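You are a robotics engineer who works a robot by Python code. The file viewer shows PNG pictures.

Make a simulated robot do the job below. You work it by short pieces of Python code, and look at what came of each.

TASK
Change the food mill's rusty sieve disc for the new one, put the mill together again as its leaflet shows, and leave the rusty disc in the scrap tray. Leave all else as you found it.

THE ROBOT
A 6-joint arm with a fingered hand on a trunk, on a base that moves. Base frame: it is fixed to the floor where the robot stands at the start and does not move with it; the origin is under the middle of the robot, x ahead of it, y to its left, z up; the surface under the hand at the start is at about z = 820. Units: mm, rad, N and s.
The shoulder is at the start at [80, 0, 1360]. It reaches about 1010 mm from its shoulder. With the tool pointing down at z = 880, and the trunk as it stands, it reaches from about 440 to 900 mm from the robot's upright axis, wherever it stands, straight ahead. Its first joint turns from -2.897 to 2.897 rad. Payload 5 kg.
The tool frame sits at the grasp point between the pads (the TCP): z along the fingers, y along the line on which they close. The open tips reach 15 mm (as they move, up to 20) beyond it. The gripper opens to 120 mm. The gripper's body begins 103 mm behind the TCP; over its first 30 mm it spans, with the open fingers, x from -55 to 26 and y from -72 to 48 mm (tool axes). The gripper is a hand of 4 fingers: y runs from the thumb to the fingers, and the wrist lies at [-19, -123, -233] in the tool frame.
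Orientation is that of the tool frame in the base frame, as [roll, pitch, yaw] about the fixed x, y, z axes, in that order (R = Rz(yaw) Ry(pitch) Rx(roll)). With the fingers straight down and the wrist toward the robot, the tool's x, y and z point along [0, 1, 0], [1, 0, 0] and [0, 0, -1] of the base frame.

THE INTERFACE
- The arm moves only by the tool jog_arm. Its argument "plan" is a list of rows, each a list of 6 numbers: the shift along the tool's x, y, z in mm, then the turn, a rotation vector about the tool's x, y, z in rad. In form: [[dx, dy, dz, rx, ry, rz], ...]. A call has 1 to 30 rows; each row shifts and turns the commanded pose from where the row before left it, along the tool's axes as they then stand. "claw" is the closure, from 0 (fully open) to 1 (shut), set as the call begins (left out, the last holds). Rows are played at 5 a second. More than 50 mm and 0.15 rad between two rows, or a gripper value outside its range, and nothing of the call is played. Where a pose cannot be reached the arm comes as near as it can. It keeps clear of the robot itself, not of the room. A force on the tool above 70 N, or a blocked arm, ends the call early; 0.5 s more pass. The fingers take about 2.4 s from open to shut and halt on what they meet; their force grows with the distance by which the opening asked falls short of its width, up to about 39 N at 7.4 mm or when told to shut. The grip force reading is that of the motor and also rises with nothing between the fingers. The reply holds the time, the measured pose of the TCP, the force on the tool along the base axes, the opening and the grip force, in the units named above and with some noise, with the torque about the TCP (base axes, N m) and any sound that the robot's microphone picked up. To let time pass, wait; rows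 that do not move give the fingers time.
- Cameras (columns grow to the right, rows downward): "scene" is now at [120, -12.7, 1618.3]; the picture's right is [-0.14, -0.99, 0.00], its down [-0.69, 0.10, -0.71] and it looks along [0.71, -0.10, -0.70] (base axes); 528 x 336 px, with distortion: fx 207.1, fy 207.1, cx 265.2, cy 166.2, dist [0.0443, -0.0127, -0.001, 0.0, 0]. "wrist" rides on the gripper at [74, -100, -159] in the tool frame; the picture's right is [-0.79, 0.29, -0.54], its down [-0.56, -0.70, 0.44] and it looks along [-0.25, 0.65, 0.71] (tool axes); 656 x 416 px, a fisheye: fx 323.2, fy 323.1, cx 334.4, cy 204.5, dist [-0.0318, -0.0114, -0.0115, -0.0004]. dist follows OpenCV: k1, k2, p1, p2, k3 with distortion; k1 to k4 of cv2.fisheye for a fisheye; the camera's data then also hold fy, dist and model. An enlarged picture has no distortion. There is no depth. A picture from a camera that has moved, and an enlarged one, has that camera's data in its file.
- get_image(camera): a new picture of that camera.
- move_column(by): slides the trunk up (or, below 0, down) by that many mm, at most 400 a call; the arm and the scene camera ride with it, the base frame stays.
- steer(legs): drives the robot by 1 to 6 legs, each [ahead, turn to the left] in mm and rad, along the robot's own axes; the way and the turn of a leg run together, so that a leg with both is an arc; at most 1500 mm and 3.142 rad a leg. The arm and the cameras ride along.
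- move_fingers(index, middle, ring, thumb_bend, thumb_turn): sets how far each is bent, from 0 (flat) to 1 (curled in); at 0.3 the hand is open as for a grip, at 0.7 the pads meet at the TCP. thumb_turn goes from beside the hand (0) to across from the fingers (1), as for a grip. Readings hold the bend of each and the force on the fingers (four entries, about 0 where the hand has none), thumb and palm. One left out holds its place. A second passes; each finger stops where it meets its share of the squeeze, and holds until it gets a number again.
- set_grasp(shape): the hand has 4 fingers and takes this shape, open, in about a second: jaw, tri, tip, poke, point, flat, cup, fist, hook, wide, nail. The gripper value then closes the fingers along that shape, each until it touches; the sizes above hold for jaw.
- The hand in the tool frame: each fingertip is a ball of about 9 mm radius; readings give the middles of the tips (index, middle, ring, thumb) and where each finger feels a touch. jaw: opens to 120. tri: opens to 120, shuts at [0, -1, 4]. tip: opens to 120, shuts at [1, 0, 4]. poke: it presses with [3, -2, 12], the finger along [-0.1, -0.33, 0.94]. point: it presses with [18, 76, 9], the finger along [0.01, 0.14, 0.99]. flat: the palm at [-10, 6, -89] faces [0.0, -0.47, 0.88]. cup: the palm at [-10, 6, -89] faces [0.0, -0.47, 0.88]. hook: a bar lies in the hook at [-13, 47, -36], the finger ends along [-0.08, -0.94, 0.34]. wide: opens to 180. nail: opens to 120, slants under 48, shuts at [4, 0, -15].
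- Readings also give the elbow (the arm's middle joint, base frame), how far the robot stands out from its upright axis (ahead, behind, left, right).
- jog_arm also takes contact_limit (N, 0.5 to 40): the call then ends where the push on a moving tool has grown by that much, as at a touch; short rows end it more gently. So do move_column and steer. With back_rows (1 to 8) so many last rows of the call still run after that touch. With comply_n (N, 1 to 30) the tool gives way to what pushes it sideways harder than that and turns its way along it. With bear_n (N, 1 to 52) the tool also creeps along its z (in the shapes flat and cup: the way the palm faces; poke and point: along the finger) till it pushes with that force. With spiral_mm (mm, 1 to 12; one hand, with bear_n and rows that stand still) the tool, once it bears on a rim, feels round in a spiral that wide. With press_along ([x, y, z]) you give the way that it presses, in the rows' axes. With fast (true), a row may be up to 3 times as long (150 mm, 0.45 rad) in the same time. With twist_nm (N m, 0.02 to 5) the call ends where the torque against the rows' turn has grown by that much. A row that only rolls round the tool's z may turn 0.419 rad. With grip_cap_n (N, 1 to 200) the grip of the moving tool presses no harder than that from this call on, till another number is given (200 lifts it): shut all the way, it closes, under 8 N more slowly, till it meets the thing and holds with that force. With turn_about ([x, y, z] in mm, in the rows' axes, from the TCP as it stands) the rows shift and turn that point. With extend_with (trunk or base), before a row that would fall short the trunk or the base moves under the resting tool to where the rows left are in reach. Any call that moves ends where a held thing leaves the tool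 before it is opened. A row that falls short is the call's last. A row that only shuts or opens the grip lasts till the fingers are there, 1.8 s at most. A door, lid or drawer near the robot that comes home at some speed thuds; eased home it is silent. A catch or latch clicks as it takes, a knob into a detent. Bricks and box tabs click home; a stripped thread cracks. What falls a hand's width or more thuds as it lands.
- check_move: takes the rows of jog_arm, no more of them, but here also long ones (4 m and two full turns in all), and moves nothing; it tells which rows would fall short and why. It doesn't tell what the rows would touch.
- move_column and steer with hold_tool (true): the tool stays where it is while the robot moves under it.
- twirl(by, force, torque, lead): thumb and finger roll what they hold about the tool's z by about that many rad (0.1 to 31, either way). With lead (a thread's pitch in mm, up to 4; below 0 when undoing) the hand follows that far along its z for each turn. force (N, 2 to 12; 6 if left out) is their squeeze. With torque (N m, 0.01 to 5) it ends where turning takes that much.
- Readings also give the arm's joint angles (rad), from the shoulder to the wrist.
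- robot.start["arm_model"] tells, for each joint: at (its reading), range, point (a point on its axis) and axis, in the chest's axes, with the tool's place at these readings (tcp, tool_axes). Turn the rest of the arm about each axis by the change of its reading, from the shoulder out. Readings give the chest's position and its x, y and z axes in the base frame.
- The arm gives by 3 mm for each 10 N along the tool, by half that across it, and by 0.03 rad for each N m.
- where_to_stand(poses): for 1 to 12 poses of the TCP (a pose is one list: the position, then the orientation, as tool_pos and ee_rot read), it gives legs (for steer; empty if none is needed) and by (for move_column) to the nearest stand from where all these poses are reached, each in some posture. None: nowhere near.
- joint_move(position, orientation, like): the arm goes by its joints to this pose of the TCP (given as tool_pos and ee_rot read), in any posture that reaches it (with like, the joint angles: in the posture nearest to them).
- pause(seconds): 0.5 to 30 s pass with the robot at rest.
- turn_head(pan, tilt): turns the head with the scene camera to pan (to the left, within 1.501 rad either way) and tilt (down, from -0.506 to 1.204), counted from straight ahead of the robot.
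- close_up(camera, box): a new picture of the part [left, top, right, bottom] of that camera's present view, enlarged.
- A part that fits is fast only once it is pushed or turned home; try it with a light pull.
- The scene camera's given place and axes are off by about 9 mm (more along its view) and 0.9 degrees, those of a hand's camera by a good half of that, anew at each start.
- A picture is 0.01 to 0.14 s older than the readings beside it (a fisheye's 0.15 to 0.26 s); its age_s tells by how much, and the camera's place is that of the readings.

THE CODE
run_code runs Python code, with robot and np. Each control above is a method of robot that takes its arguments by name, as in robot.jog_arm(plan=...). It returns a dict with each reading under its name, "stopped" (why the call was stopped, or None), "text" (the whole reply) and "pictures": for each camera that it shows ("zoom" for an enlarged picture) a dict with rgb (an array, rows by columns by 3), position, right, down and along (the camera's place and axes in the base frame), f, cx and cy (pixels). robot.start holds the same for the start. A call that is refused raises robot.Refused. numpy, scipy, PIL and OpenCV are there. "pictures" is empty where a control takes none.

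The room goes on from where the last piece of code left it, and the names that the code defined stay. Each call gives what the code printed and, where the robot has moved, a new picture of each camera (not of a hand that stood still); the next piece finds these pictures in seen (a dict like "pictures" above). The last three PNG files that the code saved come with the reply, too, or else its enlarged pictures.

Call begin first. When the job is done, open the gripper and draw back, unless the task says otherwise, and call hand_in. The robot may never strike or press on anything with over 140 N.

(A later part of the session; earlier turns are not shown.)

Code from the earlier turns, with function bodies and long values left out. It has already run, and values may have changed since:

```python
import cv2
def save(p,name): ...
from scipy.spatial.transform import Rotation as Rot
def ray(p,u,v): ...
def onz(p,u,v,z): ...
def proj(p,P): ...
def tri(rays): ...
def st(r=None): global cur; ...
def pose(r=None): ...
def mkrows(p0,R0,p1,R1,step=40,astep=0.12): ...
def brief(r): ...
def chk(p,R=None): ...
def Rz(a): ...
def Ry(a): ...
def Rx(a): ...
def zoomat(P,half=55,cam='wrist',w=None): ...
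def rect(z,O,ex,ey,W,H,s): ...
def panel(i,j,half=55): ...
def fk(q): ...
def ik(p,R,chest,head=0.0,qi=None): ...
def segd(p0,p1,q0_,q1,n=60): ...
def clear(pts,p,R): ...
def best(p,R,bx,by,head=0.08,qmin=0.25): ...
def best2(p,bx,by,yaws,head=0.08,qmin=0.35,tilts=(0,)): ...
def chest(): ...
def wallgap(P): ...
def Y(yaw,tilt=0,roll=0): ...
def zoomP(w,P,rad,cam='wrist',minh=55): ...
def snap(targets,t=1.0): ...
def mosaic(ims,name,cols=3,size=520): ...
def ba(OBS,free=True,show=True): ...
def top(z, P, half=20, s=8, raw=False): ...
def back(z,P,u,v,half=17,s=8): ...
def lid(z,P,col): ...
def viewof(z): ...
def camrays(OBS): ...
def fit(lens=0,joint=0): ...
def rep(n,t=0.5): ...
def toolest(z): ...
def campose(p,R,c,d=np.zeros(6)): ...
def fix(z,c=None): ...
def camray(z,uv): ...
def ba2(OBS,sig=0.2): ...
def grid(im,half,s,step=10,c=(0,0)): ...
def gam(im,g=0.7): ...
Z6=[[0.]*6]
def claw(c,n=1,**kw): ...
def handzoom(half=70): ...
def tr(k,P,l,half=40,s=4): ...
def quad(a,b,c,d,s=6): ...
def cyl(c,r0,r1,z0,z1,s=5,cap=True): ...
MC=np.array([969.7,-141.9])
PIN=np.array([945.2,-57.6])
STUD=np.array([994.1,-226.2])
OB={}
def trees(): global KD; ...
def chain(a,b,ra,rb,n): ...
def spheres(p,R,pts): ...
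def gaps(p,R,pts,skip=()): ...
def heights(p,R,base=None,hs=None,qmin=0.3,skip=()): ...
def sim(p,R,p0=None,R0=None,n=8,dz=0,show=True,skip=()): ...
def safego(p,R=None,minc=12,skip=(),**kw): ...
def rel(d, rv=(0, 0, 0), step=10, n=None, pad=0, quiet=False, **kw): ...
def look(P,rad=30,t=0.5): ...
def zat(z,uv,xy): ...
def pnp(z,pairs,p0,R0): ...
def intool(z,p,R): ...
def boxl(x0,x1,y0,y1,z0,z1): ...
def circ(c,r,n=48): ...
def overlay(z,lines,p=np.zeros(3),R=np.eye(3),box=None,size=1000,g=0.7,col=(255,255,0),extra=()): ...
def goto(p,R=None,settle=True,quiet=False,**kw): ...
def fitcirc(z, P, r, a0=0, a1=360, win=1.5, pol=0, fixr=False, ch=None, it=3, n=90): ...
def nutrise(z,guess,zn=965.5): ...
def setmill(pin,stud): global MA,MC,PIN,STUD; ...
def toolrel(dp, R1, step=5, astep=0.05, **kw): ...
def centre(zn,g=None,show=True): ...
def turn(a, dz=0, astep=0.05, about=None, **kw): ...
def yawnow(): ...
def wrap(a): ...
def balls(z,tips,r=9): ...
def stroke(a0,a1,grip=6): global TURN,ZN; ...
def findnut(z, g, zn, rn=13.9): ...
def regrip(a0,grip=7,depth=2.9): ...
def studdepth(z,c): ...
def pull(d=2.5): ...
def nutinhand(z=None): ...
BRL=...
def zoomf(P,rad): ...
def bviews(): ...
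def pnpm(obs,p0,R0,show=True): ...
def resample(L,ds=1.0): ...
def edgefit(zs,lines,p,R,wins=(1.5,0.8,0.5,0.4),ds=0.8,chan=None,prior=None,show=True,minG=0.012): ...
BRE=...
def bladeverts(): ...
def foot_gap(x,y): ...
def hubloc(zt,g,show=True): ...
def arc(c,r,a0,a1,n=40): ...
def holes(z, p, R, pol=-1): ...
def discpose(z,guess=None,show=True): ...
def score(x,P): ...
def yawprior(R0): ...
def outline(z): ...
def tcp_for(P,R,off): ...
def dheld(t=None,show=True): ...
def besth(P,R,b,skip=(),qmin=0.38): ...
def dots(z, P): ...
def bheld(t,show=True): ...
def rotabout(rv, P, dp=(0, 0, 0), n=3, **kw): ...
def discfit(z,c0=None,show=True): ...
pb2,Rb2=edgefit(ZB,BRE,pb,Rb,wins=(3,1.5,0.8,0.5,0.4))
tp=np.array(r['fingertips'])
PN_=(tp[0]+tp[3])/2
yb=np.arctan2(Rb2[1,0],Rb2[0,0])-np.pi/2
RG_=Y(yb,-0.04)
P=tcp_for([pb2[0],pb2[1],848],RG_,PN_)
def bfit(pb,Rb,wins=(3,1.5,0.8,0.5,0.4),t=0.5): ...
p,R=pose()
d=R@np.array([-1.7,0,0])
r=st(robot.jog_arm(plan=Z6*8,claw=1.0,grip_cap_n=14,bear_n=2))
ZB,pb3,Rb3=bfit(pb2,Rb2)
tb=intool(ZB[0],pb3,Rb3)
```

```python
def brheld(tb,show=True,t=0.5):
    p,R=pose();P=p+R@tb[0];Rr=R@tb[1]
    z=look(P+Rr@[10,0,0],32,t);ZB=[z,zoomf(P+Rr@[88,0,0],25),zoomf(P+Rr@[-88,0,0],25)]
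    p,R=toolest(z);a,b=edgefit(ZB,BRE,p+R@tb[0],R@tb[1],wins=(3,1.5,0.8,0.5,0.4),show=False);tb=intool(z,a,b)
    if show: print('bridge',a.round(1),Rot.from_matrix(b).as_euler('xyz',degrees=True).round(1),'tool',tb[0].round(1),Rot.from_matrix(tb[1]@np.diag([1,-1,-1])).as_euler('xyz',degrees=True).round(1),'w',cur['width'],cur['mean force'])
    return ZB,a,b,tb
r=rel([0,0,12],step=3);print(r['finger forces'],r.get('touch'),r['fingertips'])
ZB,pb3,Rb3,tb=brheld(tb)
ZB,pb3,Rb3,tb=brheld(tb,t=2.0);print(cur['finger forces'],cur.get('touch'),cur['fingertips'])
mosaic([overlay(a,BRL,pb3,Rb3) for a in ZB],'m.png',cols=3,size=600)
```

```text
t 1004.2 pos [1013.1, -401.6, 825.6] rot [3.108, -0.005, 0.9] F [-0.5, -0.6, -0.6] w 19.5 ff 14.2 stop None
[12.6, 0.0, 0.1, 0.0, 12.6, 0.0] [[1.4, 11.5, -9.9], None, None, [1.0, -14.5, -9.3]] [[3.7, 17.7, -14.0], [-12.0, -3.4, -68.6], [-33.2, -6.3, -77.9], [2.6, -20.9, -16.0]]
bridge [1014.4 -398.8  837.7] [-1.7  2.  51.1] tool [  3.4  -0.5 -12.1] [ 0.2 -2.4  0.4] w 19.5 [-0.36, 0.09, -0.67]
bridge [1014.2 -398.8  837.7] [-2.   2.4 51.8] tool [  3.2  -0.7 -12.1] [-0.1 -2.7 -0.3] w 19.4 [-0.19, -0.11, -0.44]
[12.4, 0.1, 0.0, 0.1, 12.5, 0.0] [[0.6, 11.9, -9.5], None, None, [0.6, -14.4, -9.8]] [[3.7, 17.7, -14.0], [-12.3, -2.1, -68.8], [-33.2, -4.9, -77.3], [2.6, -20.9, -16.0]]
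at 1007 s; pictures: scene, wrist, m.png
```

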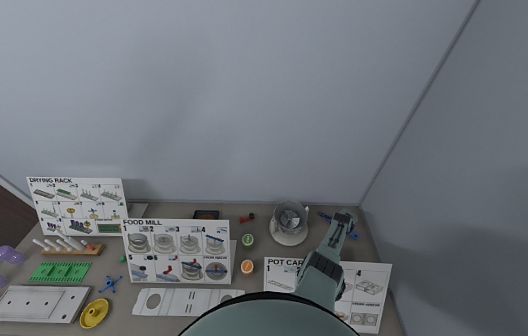

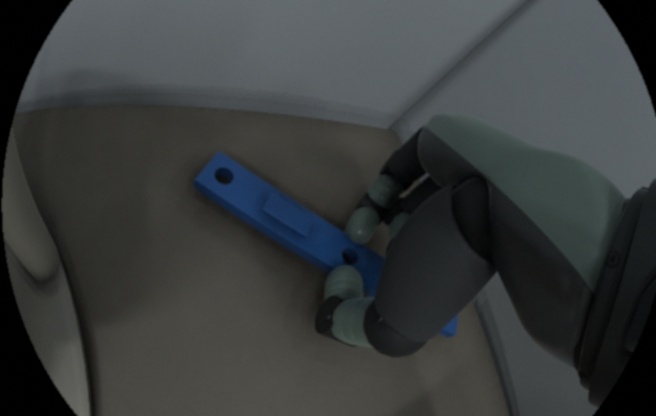

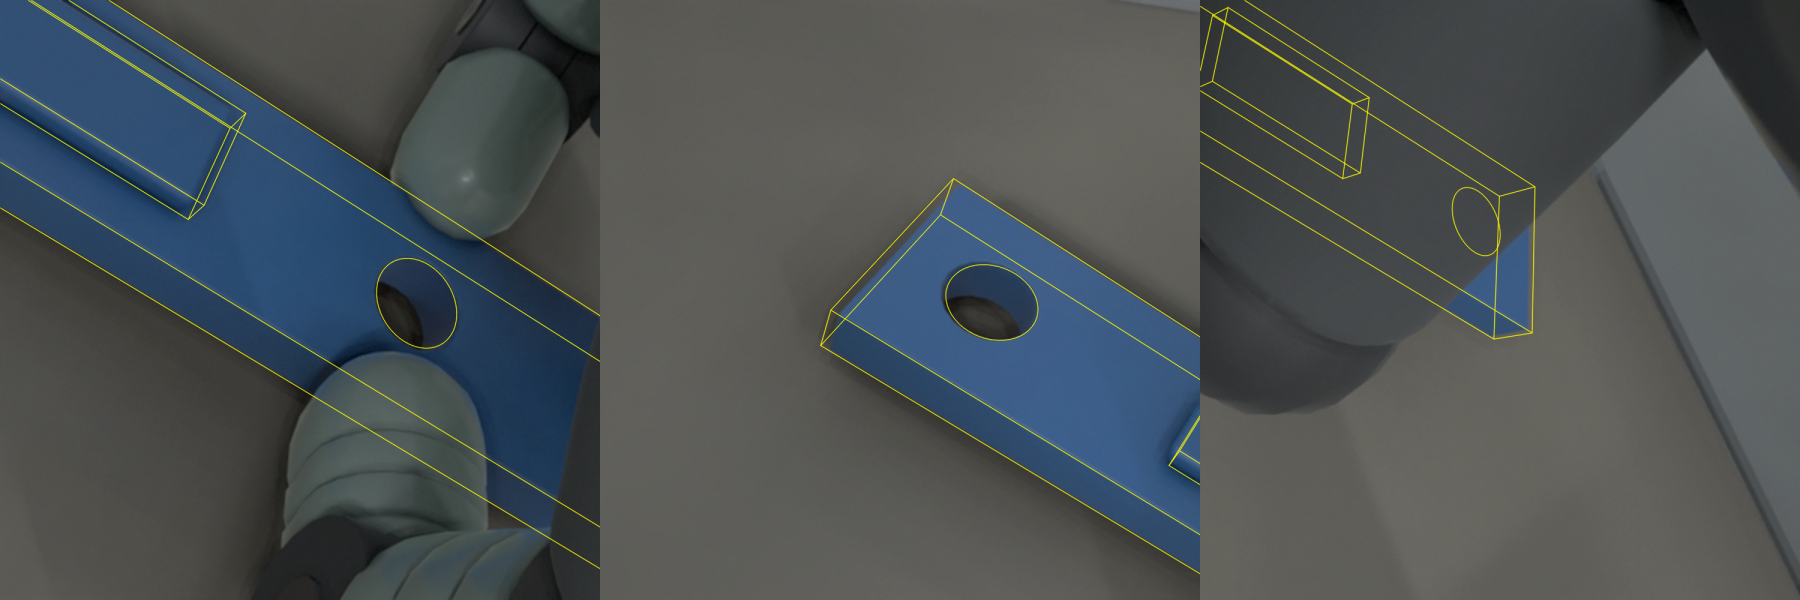

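```python
for k in range(3):
    ZB,pb3,Rb3,tb=brheld(tb,t=3.0);print(cur['finger forces'],cur.get('touch'),cur['fingertips'][0],cur['fingertips'][3])
mosaic([overlay(a,BRL,pb3,Rb3) for a in ZB],'m.png',cols=3,size=600)
```

```text
bridge [1014.2 -398.8  837.7] [-1.9  2.4 51.8] tool [  3.2  -0.7 -12.1] [-0.  -2.7 -0.3] w 19.4 [-0.05, -0.13, -0.46]
[12.5, 0.0, 0.1, 0.1, 12.4, 0.1] [[1.5, 12.0, -9.5], None, None, [1.2, -14.1, -9.6]] [3.7, 17.7, -14.0] [2.6, -20.9, -16.0]
bridge [1014.2 -398.8  837.7] [-1.9  2.4 51.8] tool [  3.2  -0.7 -12.1] [-0.  -2.7 -0.3] w 19.4 [-0.03, -0.11, -0.56]
[12.3, 0.1, 0.0, 0.1, 12.4, 0.0] [[1.5, 12.1, -9.4], None, None, [1.7, -13.5, -10.0]] [3.7, 17.7, -14.0] [2.6, -20.9, -16.0]
bridge [1012.5 -398.5  838.1] [-1.7  2.9 52.5] tool [  2.4  -2.2 -12.6] [ 0.2 -3.2 -1.1] w 19.4 [0.1, 0.0, -0.59]
[13.9, 0.0, 0.0, 0.1, 14.0, 0.0] [[0.2, 11.9, -9.7], None, None, [-0.3, -13.7, -11.5]] [3.7, 17.7, -14.0] [2.4, -20.4, -15.5]
at 1016 s; pictures: scene, wrist, m.png
```

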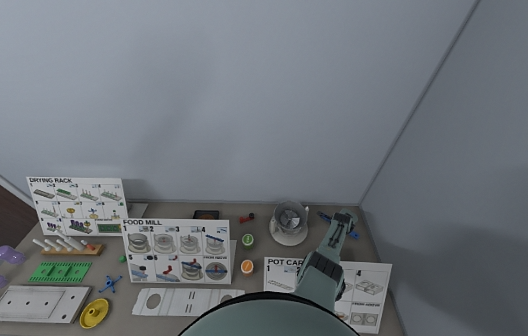

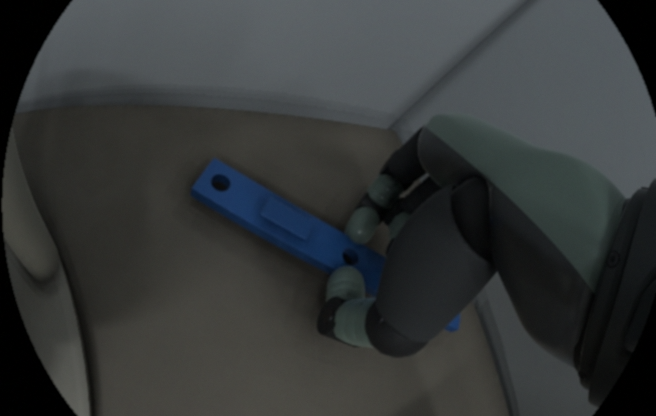

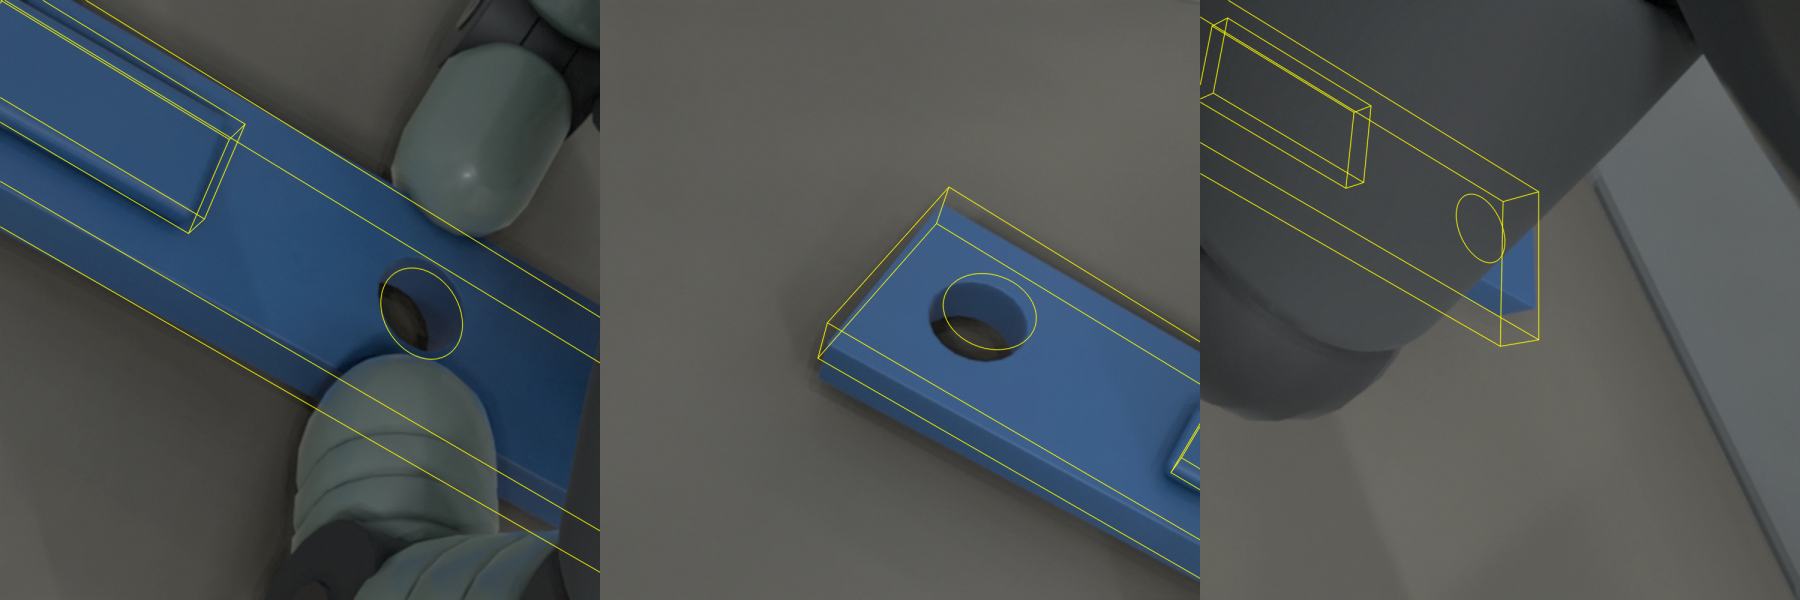

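```python
def brfit(ZB,tb,show=True):
    z=ZB[0];p,R=toolest(z);best=None
    for dy in (0,-2.5,2.5):
      for dp in (0,-3,3):
        R0=R@tb[1]@Rot.from_euler('zy',[dy,dp],degrees=True).as_matrix()
        a,b=edgefit(ZB,BRE,p+R@tb[0],R0,wins=(2.5,1.5,0.8,0.5,0.4),show=False)
        s=escore(ZB,BRE,a,b)
        if best is None or s>best[0]: best=(s,a,b)
        if dy==0 and dp==0 and s>0.6*1e9: break
    s,a,b=best;tb=intool(z,a,b)
    if show: print('bridge',a.round(1),Rot.from_matrix(b).as_euler('xyz',degrees=True).round(1),'tool',tb[0].round(1),Rot.from_matrix(tb[1]@np.diag([1,-1,-1])).as_euler('xyz',degrees=True).round(1),'s',round(s,3),'w',cur['width'],cur.get('mean force'))
    return a,b,tb
def escore(zs,lines,p,R):
    PQ=[resample(L,0.8) for L in lines];M=np.vstack([a for a,b in PQ]);M2=np.vstack([b for a,b in PQ]);tot=[]
    for z in zs:
        zz=fix(z);im=cv2.GaussianBlur(np.sqrt(np.asarray(z['rgb']).astype(np.float32)/255),(0,0),1.2)
        U=proj(zz,M@R.T+p);T=proj(zz,M2@R.T+p)-U;T/=np.linalg.norm(T,axis=1)[:,None]+1e-12;N=np.stack([-T[:,1],T[:,0]],1)
        ok=(U[:,0]>12)&(U[:,1]>12)&(U[:,0]<im.shape[1]-12)&(U[:,1]<im.shape[0]-12)
        if not ok.any(): continue
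        a=(U[ok]+2*N[ok]).astype(np.float32)[None];b=(U[ok]-2*N[ok]).astype(np.float32)[None]
        d=np.linalg.norm(cv2.remap(im,a[...,0],a[...,1],1)-cv2.remap(im,b[...,0],b[...,1],1),axis=2)[0];tot+=list(np.minimum(d/0.05,1))
    return float(np.mean(tot))
def brheld(tb,show=True,t=0.5):
    p,R=pose();P=p+R@tb[0];Rr=R@tb[1]
    z=look(P+Rr@[10,0,0],32,t);ZB=[z,zoomf(P+Rr@[88,0,0],25),zoomf(P+Rr@[-88,0,0],25)]
    a,b,tb=brfit(ZB,tb,show)
    return ZB,a,b,tb
pb3,Rb3,tb=brfit(ZB,tb)
for k in range(3):
    ZB,pb3,Rb3,tb=brheld(tb,t=3.0);print(cur['finger forces'],cur.get('touch'),cur['fingertips'][0],cur['fingertips'][3])
mosaic([overlay(a,BRL,pb3,Rb3) for a in ZB],'m.png',cols=3,size=600)
```

```text
bridge [1013.8 -399.1  837.6] [-1.8  3.3 54.4] tool [  2.7  -0.8 -12. ] [ 0.1 -3.6 -2.9] s 0.827 w 19.4 [0.1, 0.0, -0.59]
bridge [1013.8 -399.2  837.6] [-2.   3.1 53.9] tool [  2.7  -0.8 -12. ] [-0.  -3.4 -2.4] s 0.825 w 19.4 [0.06, 0.03, -0.7]
[13.6, 0.0, 0.0, 0.0, 13.8, 0.1] [[-0.2, 12.0, -9.7], None, None, [0.3, -13.6, -11.6]] [3.7, 17.7, -14.0] [2.4, -20.4, -15.5]
bridge [1013.8 -399.   837.7] [-2.   3.3 53.6] tool [  2.9  -0.9 -12.1] [-0.1 -3.5 -2.1] s 0.829 w 19.4 [0.0, -0.1, -0.52]
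[13.7, 0.0, 0.0, 0.0, 13.7, 0.0] [[-0.1, 13.0, -9.0], None, None, [0.5, -14.0, -10.7]] [3.7, 17.7, -14.0] [2.4, -20.4, -15.5]
bridge [1014.2 -398.5  837.6] [-2.4  2.6 51. ] tool [  3.5  -0.8 -12. ] [-0.5 -2.9  0.5] s 0.858 w 19.2 [-0.16, 0.09, -0.67]
[12.4, 0.0, 0.0, 0.0, 12.4, 0.0] [[0.9, 11.4, -10.0], None, None, [0.6, -13.5, -9.6]] [3.7, 17.7, -14.0] [3.1, -22.2, -16.0]
at 1025 s; pictures: scene, wrist, m.png
```

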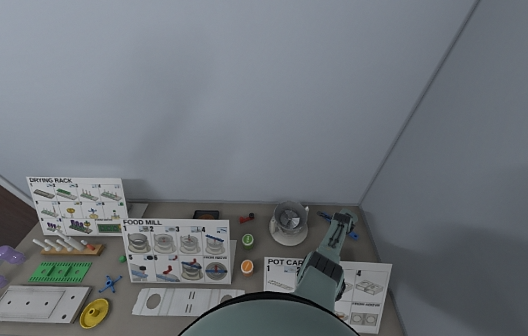

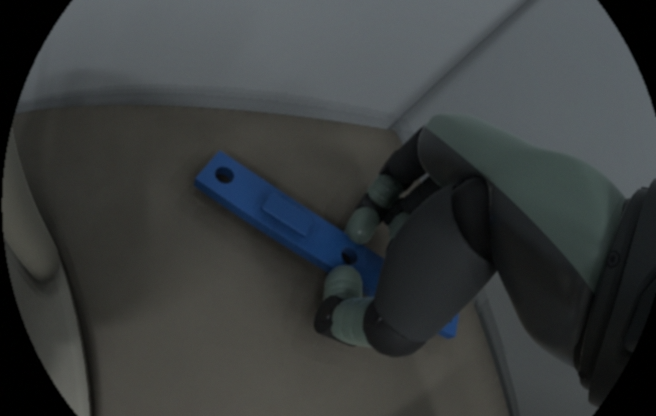

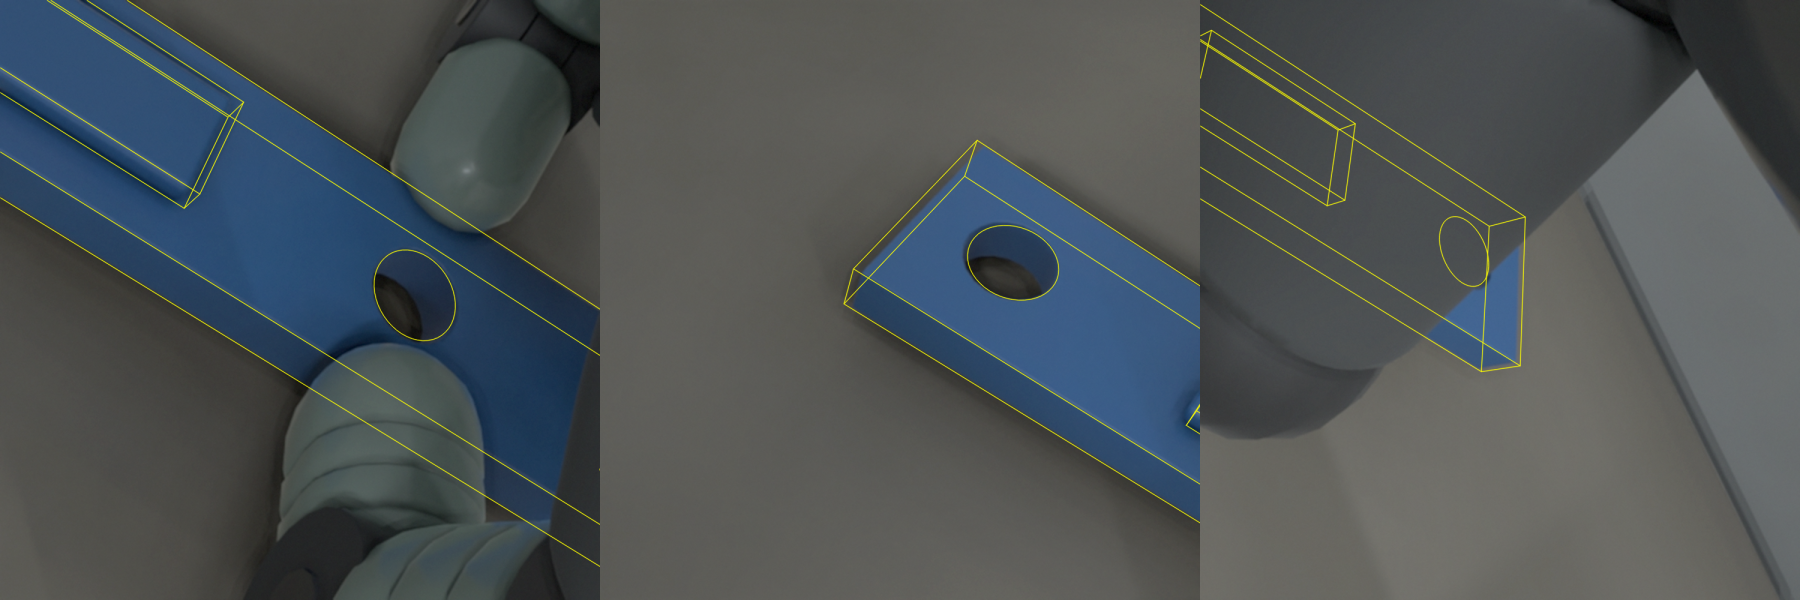

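```python
r=rel([0,0,-13],step=2,contact_limit=2);print(r['finger forces'])
r=claw(0.74,4);print(r['width'])
ZB,pb3,Rb3,tb=brheld(tb)
p,R=pose();d=R@np.array([tb[0][0]-1.0,0,0]);d[2]=0;print(d)
rel(d+[0,0,1.5],n=1,pad=1)
r=rel([0,0,-4],step=0.8,contact_limit=2.0);print(r['finger forces'],r.get('touch'))
r=st(robot.jog_arm(plan=Z6*8,claw=1.0,grip_cap_n=9,bear_n=1.5));brief(r);print(r['finger forces'],r.get('touch'),r['fingertips'],r.get('mean force'))
ZB,pb3,Rb3,tb=brheld(tb)
r=rel([0,0,9],step=3)
for k in range(6):
    ZB,pb3,Rb3,tb=brheld(tb,t=3.0);print(cur['finger forces'],cur.get('touch'),cur['fingertips'][0],cur['fingertips'][3])
mosaic([overlay(a,BRL,pb3,Rb3) for a in ZB],'m.png',cols=3,size=600)
```

```text
t 1026.8 pos [1013.3, -401.5, 815.3] rot [3.108, -0.005, 0.9] F [0.2, 0.9, 0.8] w 19.3 ff 13.9 stop stopped in row 7: the force on the tool changed by as much as was asked; the commanded pose now lies on the row's line, as far along as the tool got
[13.2, 0.0, 0.0, 0.1, 13.4, 0.0]
31.5
bridge [1015.4 -399.2  826.9] [-0.9  0.1 52.8] tool [  3.   -0.2 -12.2] [ 1.1 -0.4 -1.2] s 0.822 w 31.4 [0.0, 0.11, -0.2]
[1.25  1.575 0.   ]
t 1029.6 pos [1014.1, -399.1, 816.1] rot [3.108, -0.005, 0.9] F [-0.3, 0.9, -0.5] w 31.5 ff 0.2 stop None
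t 1030.9 pos [1014.3, -400.7, 814.0] rot [3.108, -0.005, 0.9] F [-0.1, -0.1, 0.7] w 31.0 ff 0.1 stop stopped in row 4: the force on the tool changed by as much as was asked; the commanded pose now lies on the row's line, as far along as the tool got
[0.3, 0.0, 0.0, 0.0, 0.4, 0.0] [None, None, None, [3.0, -26.4, -6.1]]
t 1033.3 pos [1014.4, -400.8, 813.8] rot [3.108, -0.005, 0.9] F [-0.3, -0.6, 1.6] w 19.8 ff 9.1 stop None
[8.3, 0.0, 0.0, 0.0, 8.7, 0.0] [[3.3, 12.1, -12.0], None, None, [1.8, -14.1, -12.4]] [[5.6, 18.1, -15.0], [-12.2, -3.5, -70.4], [-34.0, -4.9, -78.3], [3.5, -20.8, -17.4]] [-0.27, 0.04, 1.66]
bridge [1014.8 -399.9  825.8] [-1.   0.2 53.1] tool [  1.1  -0.3 -12.5] [ 1.  -0.5 -1.5] s 0.83 w 19.8 [0.14, 0.59, 1.38]
t 1034.7 pos [1014.2, -400.4, 822.1] rot [3.108, -0.005, 0.9] F [-0.9, 0.6, -0.8] w 19.3 ff 9.7 stop None
bridge [1014.3 -398.9  834.4] [-1.4  0.9 53.1] tool [  1.1  -0.5 -12.1] [ 0.5 -1.2 -1.5] s 0.834 w 19.3 [0.02, 0.03, -0.56]
[7.5, 0.0, 0.0, 0.0, 7.3, 0.0] [[3.0, 11.8, -11.8], None, None, [1.9, -14.2, -12.2]] [4.8, 17.6, -14.6] [2.8, -21.0, -15.5]
bridge [1014.3 -398.9  834.3] [-1.5  1.  53. ] tool [  1.1  -0.5 -12. ] [ 0.5 -1.3 -1.5] s 0.835 w 19.3 [0.12, 0.07, -0.6]
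[7.6, 0.0, 0.1, 0.1, 7.3, 0.0] [[3.8, 12.5, -10.8], None, None, [1.8, -13.8, -11.7]] [4.8, 17.6, -14.6] [2.8, -21.0, -15.5]
bridge [1014.3 -399.   834.3] [-1.5  0.9 53.1] tool [  1.1  -0.5 -12. ] [ 0.4 -1.2 -1.5] s 0.836 w 19.3 [-0.08, -0.08, -0.59]
[7.6, 0.0, 0.0, 0.0, 7.3, 0.0] [[2.6, 11.9, -11.0], None, None, [1.7, -14.6, -11.6]] [4.8, 17.6, -14.6] [2.8, -21.0, -15.5]
bridge [1014.3 -399.   834.3] [-1.5  1.  53.1] tool [  1.1  -0.5 -12. ] [ 0.4 -1.2 -1.5] s 0.835 w 19.3 [-0.17, 0.06, -0.64]
[7.5, 0.0, 0.0, 0.0, 7.2, 0.0] [[3.1, 12.0, -10.6], None, None, [2.3, -13.8, -13.5]] [4.8, 17.6, -14.6] [2.8, -21.0, -15.5]
bridge [1014.3 -399.   834.3] [-1.5  1.  53.1] tool [  1.1  -0.5 -12. ] [ 0.4 -1.3 -1.5] s 0.836 w 19.3 [0.08, -0.14, -0.66]
[7.5, 0.0, 0.1, 0.1, 7.4, 0.0] [[3.1, 12.2, -10.8], None, None, [1.7, -13.8, -12.1]] [4.8, 17.6, -14.6] [2.8, -21.0, -15.5]
bridge [1014.3 -399.   834.3] [-1.5  1.  53.1] tool [  1.1  -0.5 -12. ] [ 0.4 -1.3 -1.5] s 0.836 w 19.3 [0.09, -0.06, -0.7]
[7.6, 0.1, 0.0, 0.0, 7.4, 0.0] [[3.1, 11.6, -11.4], None, None, [1.2, -14.2, -11.8]] [4.8, 17.6, -14.6] [2.8, -21.0, -15.5]
at 1053 s; pictures: scene, wrist, m.png
```

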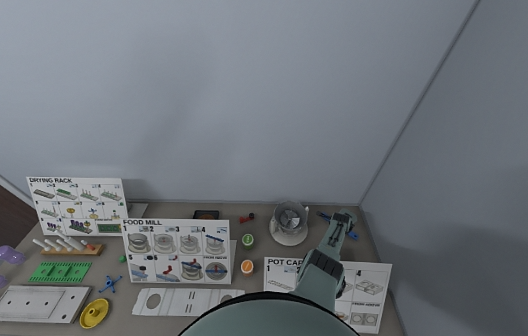

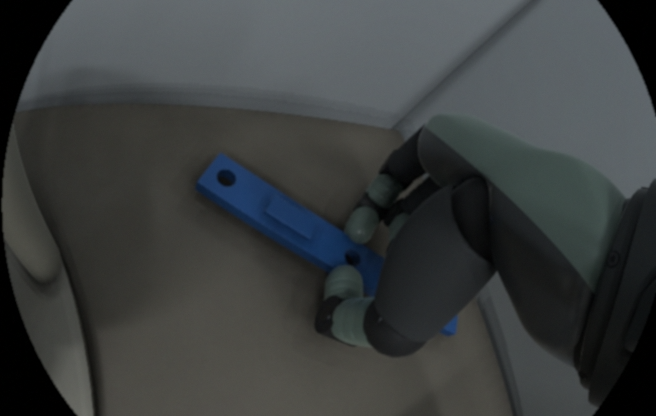

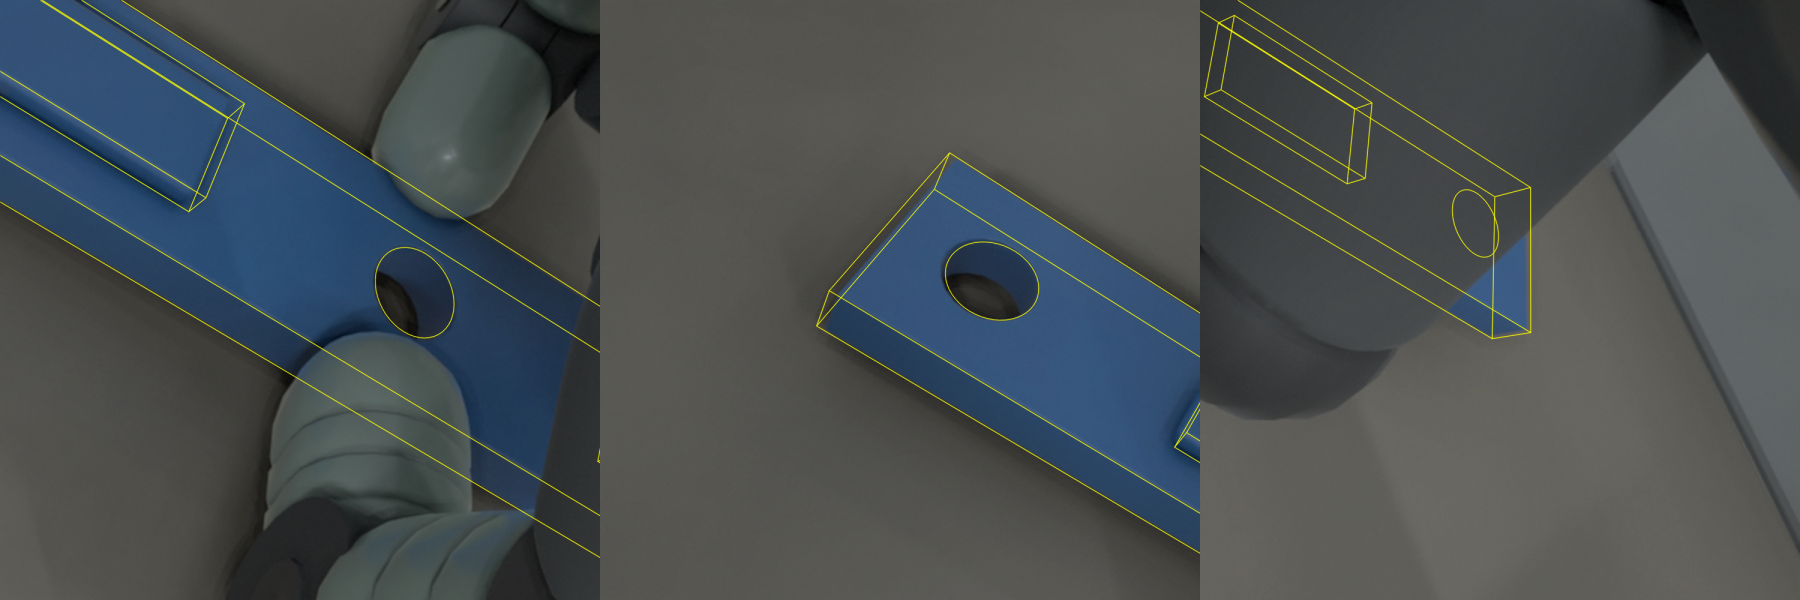

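```python
p,R=pose()
r=rel([0,0,40],step=6,quiet=True)
r=st(robot.move_column(by=8,hold_tool=True))
ZB,pb3,Rb3,tb=brheld(tb)
del OB['pbridge'];trees()
p,R=pose();safego([p[0],p[1],1005],R,step=12)
ZB,pb3,Rb3,tb=brheld(tb)
Rbt=Rz(MA+np.pi/2);Rh=Rbt@tb[1].T;Ph=np.r_[MC,1017]-Rh@tb[0];print(Ph,Rot.from_matrix(Rh).as_euler('xyz'))
safego(Ph,Rh,step=12,astep=0.05)
ZB,pb3,Rb3,tb=brheld(tb)
mosaic([overlay(a,BRL,pb3,Rb3) for a in ZB],'m.png',cols=3,size=600)
```

```text
bridge [1014.4 -398.9  874. ] [-1.5  1.2 53. ] tool [  1.2  -0.4 -11.8] [ 0.5 -1.5 -1.4] s 0.813 w 19.3 [0.26, -0.01, -0.67]
t 1059.0 pos [1013.4, -399.0, 1004.7] rot [3.106, -0.006, 0.901] F [0.0, -0.5, -0.3] w 19.3 ff 8.5 stop None
bridge [1014.1 -398.1 1016.1] [-0.1  1.1 53.1] tool [  1.1  -0.3 -11.8] [ 1.9 -1.4 -1.5] s 0.799 w 19.3 [0.0, -0.18, -0.7]
[ 983.507 -145.103 1005.191] [ 3.109 -0.025  2.013]
t 1065.0 pos [984.0, -146.0, 1004.3] rot [3.105, -0.023, 2.014] F [-0.1, 0.1, -0.7] w 19.5 ff 9.2 stop None
bridge [ 982.9 -145.9 1016. ] [ -1.5   0.5 116.9] tool [  1.2  -0.4 -11.7] [ 0.6 -1.8 -1.5] s 0.835 w 19.5 [0.08, -0.31, -0.58]
at 1066 s; pictures: scene, wrist, m.png
```

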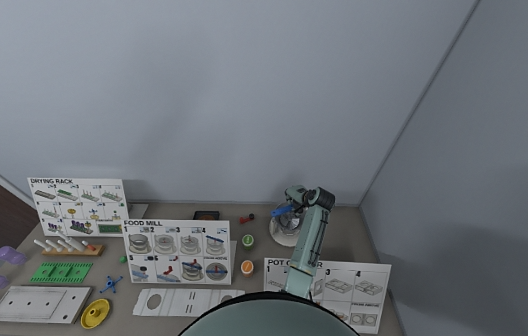

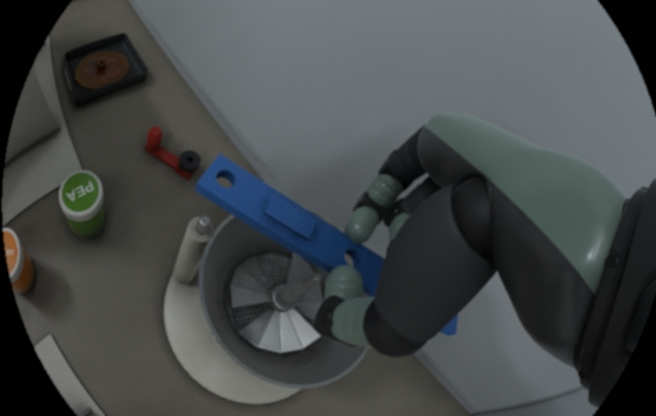

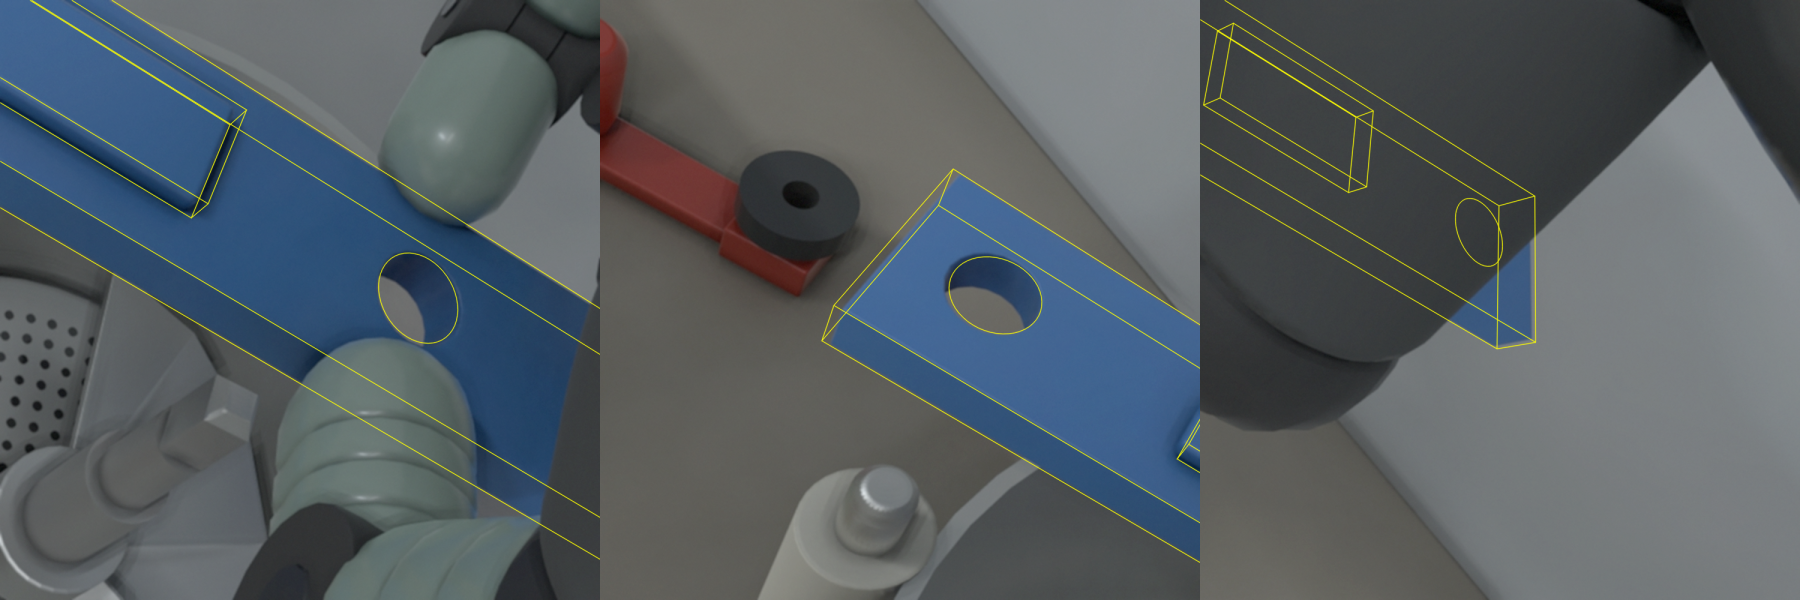

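```python
zs=zoomf(np.r_[MC,974],12);zp=zoomf(np.r_[PIN,955],16);zr=zoomf(np.r_[MC,944],105)
c,r_,e=fitcirc(zp,np.r_[PIN,960],3.4,0,360,2.0,pol=-1);print('pin top',c,r_,e)
c2,r2,e2=fitcirc(zp,np.r_[PIN,946],10,60,260,2.0);print('post top',c2,r2,e2)
c3,r3,e3=fitcirc(zr,np.r_[MC,944],79,130,280,2.5);print('rim',c3,r3,e3)
ims=[grid(gam(top(zs,np.r_[MC,976.3],10,30)),10,30,2),grid(gam(top(zp,np.r_[PIN,960],10,30)),10,30,2),grid(gam(top(zp,np.r_[PIN,946],15,20)),15,20,5),overlay(zr,[circ(c3,r3)])]
mosaic(ims,'m.png',cols=2,size=600)
print(MC,PIN,STUD, 'hole+',pb3+Rb3@[88,0,0],'hole-',pb3+Rb3@[-88,0,0])
```

```text
pin top [943.229 -66.296 960.   ] 3.6495873072439644 0.0816144807948731
post top [943.159 -66.333 946.   ] 10.38227669427616 0.052557497415959276
rim [ 983.186 -144.441  944.   ] 78.77866767037789 0.061791703112064056
[ 982.55 -144.7 ] [942.9 -66.2] [1022.2 -223.2] hole+ [ 943.153  -67.37  1015.303] hole- [1022.675 -224.374 1016.745]
at 1066 s; pictures: m.png
```

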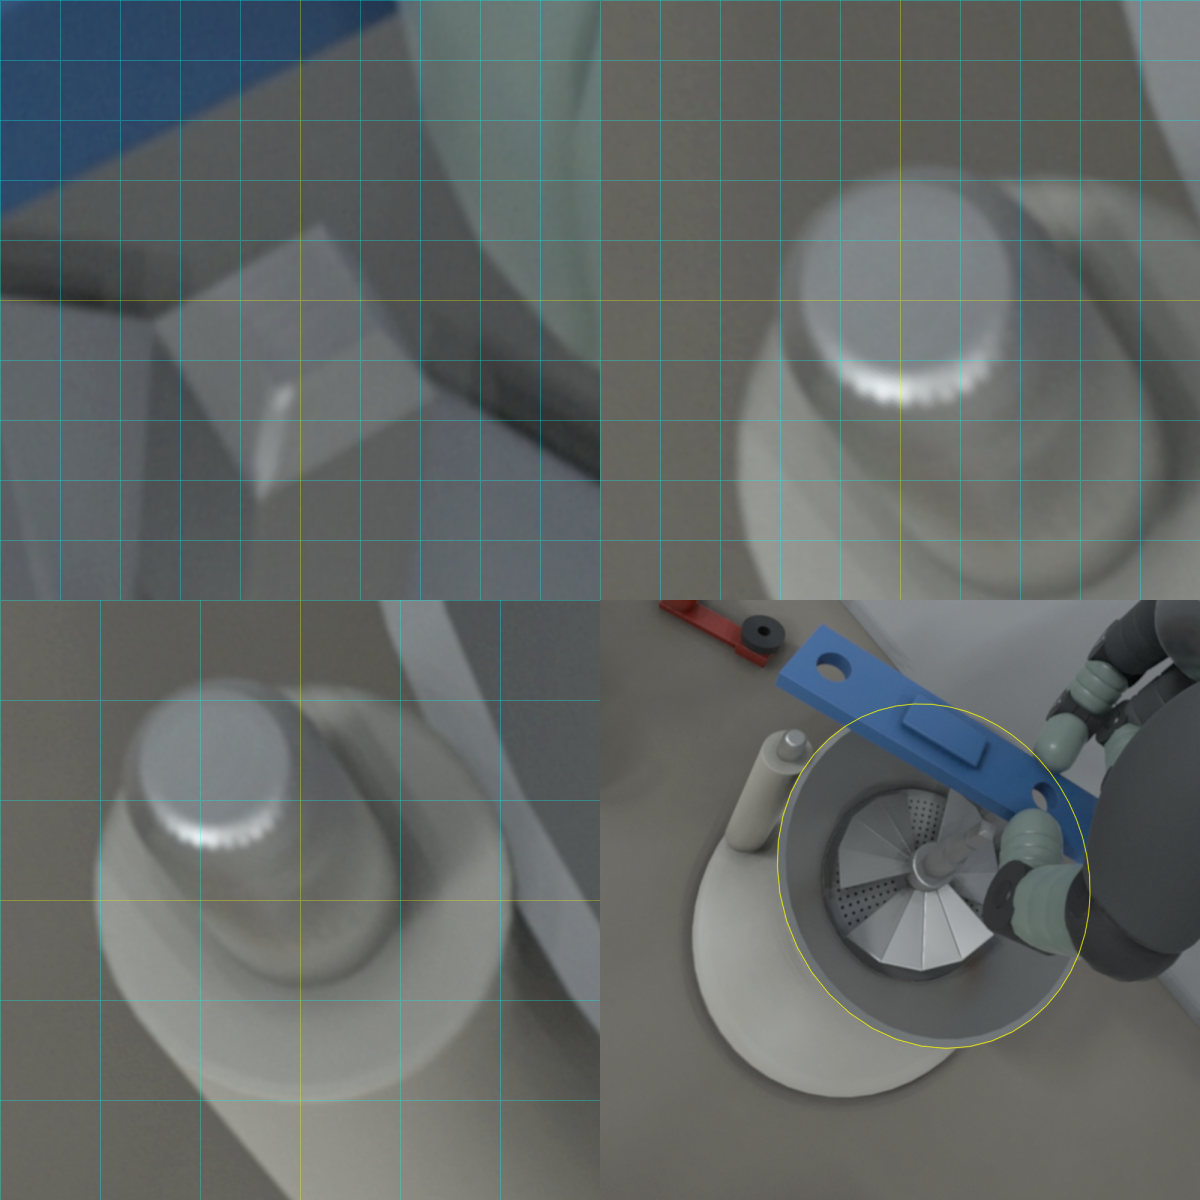

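```python
def millfit(show=True):
    zp=zoomf(np.r_[PIN,955],16);zr=zoomf(np.r_[MC,944],105)
    c2,r2,e2=fitcirc(zp,np.r_[PIN,946],10.3,70,250,2.5,fixr=True)
    c3,r3,e3=fitcirc(zr,np.r_[MC,944],79,140,275,2.5)
    if show: print('post',c2[:2].round(1),round(e2,2),'rim',c3[:2].round(1),round(r3,1),round(e3,2),'ang',np.degrees(np.arctan2(*(c2-c3)[1::-1])).round(1),'| hole+',(pb3+Rb3@[88,0,0]).round(1),'hole-',(pb3+Rb3@[-88,0,0]).round(1))
    return c2,c3
r=rel([-0.2,1.2,-28],step=5,contact_limit=2)
ZB,pb3,Rb3,tb=brheld(tb);c2,c3=millfit()
mosaic([overlay(a,BRL,pb3,Rb3) for a in ZB],'m.png',cols=3,size=600)
```

```text
t 1067.2 pos [982.8, -143.3, 976.4] rot [3.104, -0.024, 2.015] F [-0.5, -0.3, 0.3] w 19.5 ff 9.1 stop None
bridge [ 981.8 -143.7  987.8] [ -3.8   0.6 114.4] tool [  1.6  -0.8 -11.8] [-1.7 -1.9  1. ] s 0.878 w 19.7 [-0.06, 0.01, -0.65]
post [942.6 -65.7] 0.05 rim [ 983.  -143.7] 79.0 0.08 ang 117.4 | hole+ [945.4 -63.6 986.9] hole- [1018.1 -223.9  988.7]
at 1068 s; pictures: scene, wrist, m.png
```

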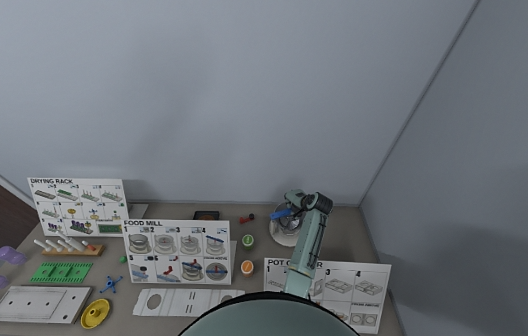

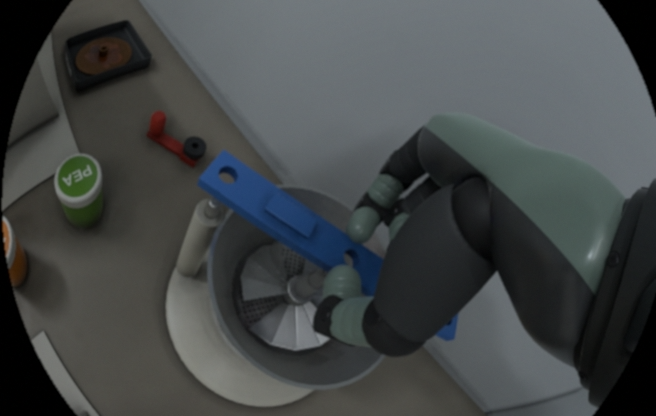

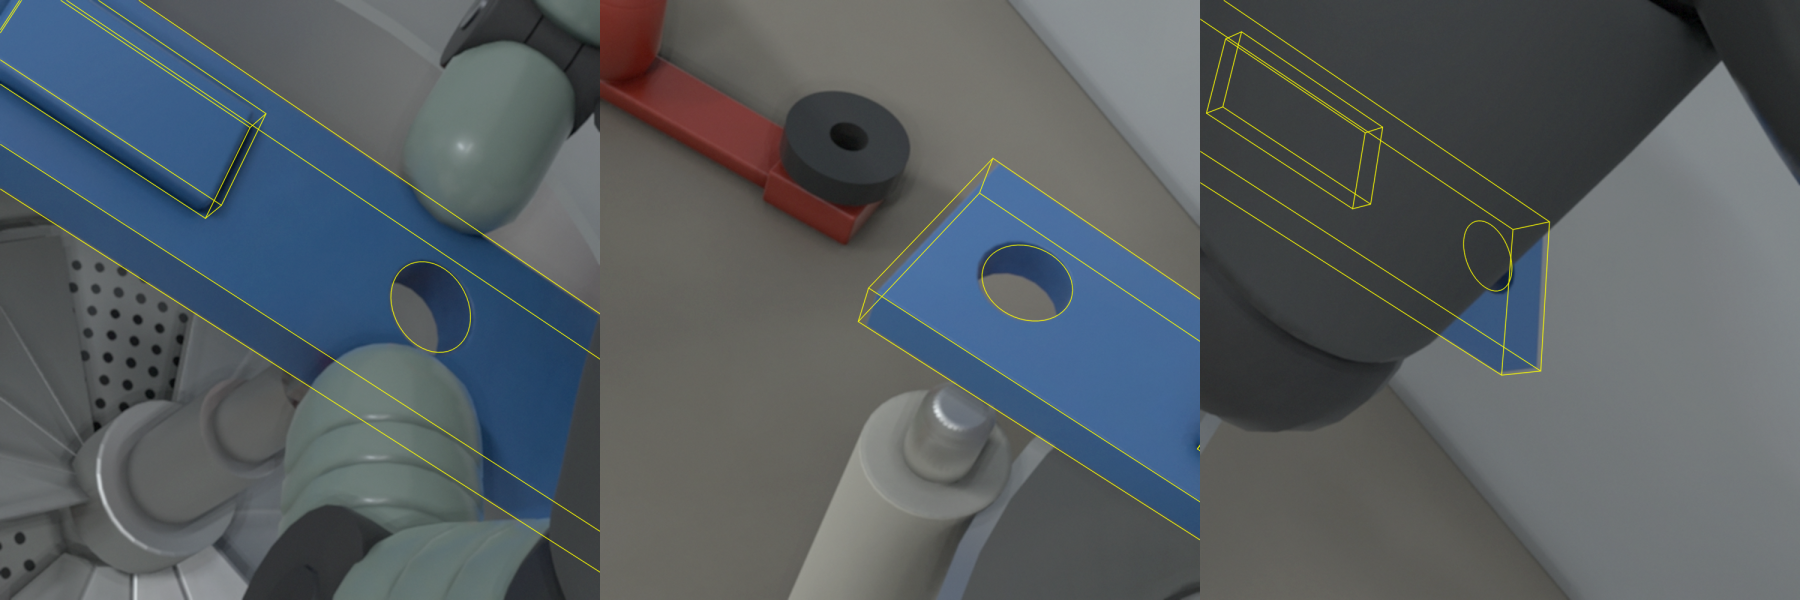

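```python
def bralign(c2,c3,dz=0,gain=1.0,ang=117.15,**kw):
    e=Rot.from_matrix(Rb3).as_euler('xyz',degrees=True)
    Rt=Rot.from_euler('xyz',[-1.0,0.2,ang],degrees=True).as_matrix();rv=Rot.from_matrix(Rt@Rb3.T).as_rotvec()*gain
    u=np.array([np.cos(np.radians(ang)),np.sin(np.radians(ang))]);tgt=0.5*(c2[:2]-88*u+c3[:2])+[-0.2,0]
    dp=np.r_[(tgt-pb3[:2])*gain,dz];print('  corr',dp.round(1),np.degrees(rv).round(1))
    return rotabout(rv,pb3,dp,**kw)
ZB,pb3,Rb3,tb=brheld(tb);c2,c3=millfit()
r=bralign(c2,c3)
ZB,pb3,Rb3,tb=brheld(tb);c2,c3=millfit()
mosaic([overlay(a,BRL,pb3,Rb3) for a in ZB],'m.png',cols=3,size=600)
```

```text
bridge [ 981.7 -143.8  987.8] [ -3.9   0.6 114.4] tool [  1.6  -0.8 -11.8] [-1.7 -1.9  1. ] s 0.88 w 19.7 [0.13, 0.04, -0.64]
post [942.5 -65.7] 0.04 rim [ 982.9 -143.8] 78.9 0.08 ang 117.4 | hole+ [945.4 -63.7 986.9] hole- [1018.1 -224.   988.7]
  corr [ 0.9 -0.1  0. ] [-0.9  2.8  2.7]
bridge [ 982.2 -143.8  987.8] [ -0.7  -0.1 117.2] tool [  1.6  -0.9 -11.8] [-1.7 -1.9  1. ] s 0.88 w 19.7 [-0.16, 0.16, -0.69]
post [942.9 -65.5] 0.06 rim [ 983.  -143.7] 78.8 0.06 ang 117.2 | hole+ [942.  -65.5 987.9] hole- [1022.3 -222.1  987.7]
at 1070 s; pictures: scene, wrist, m.png
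```

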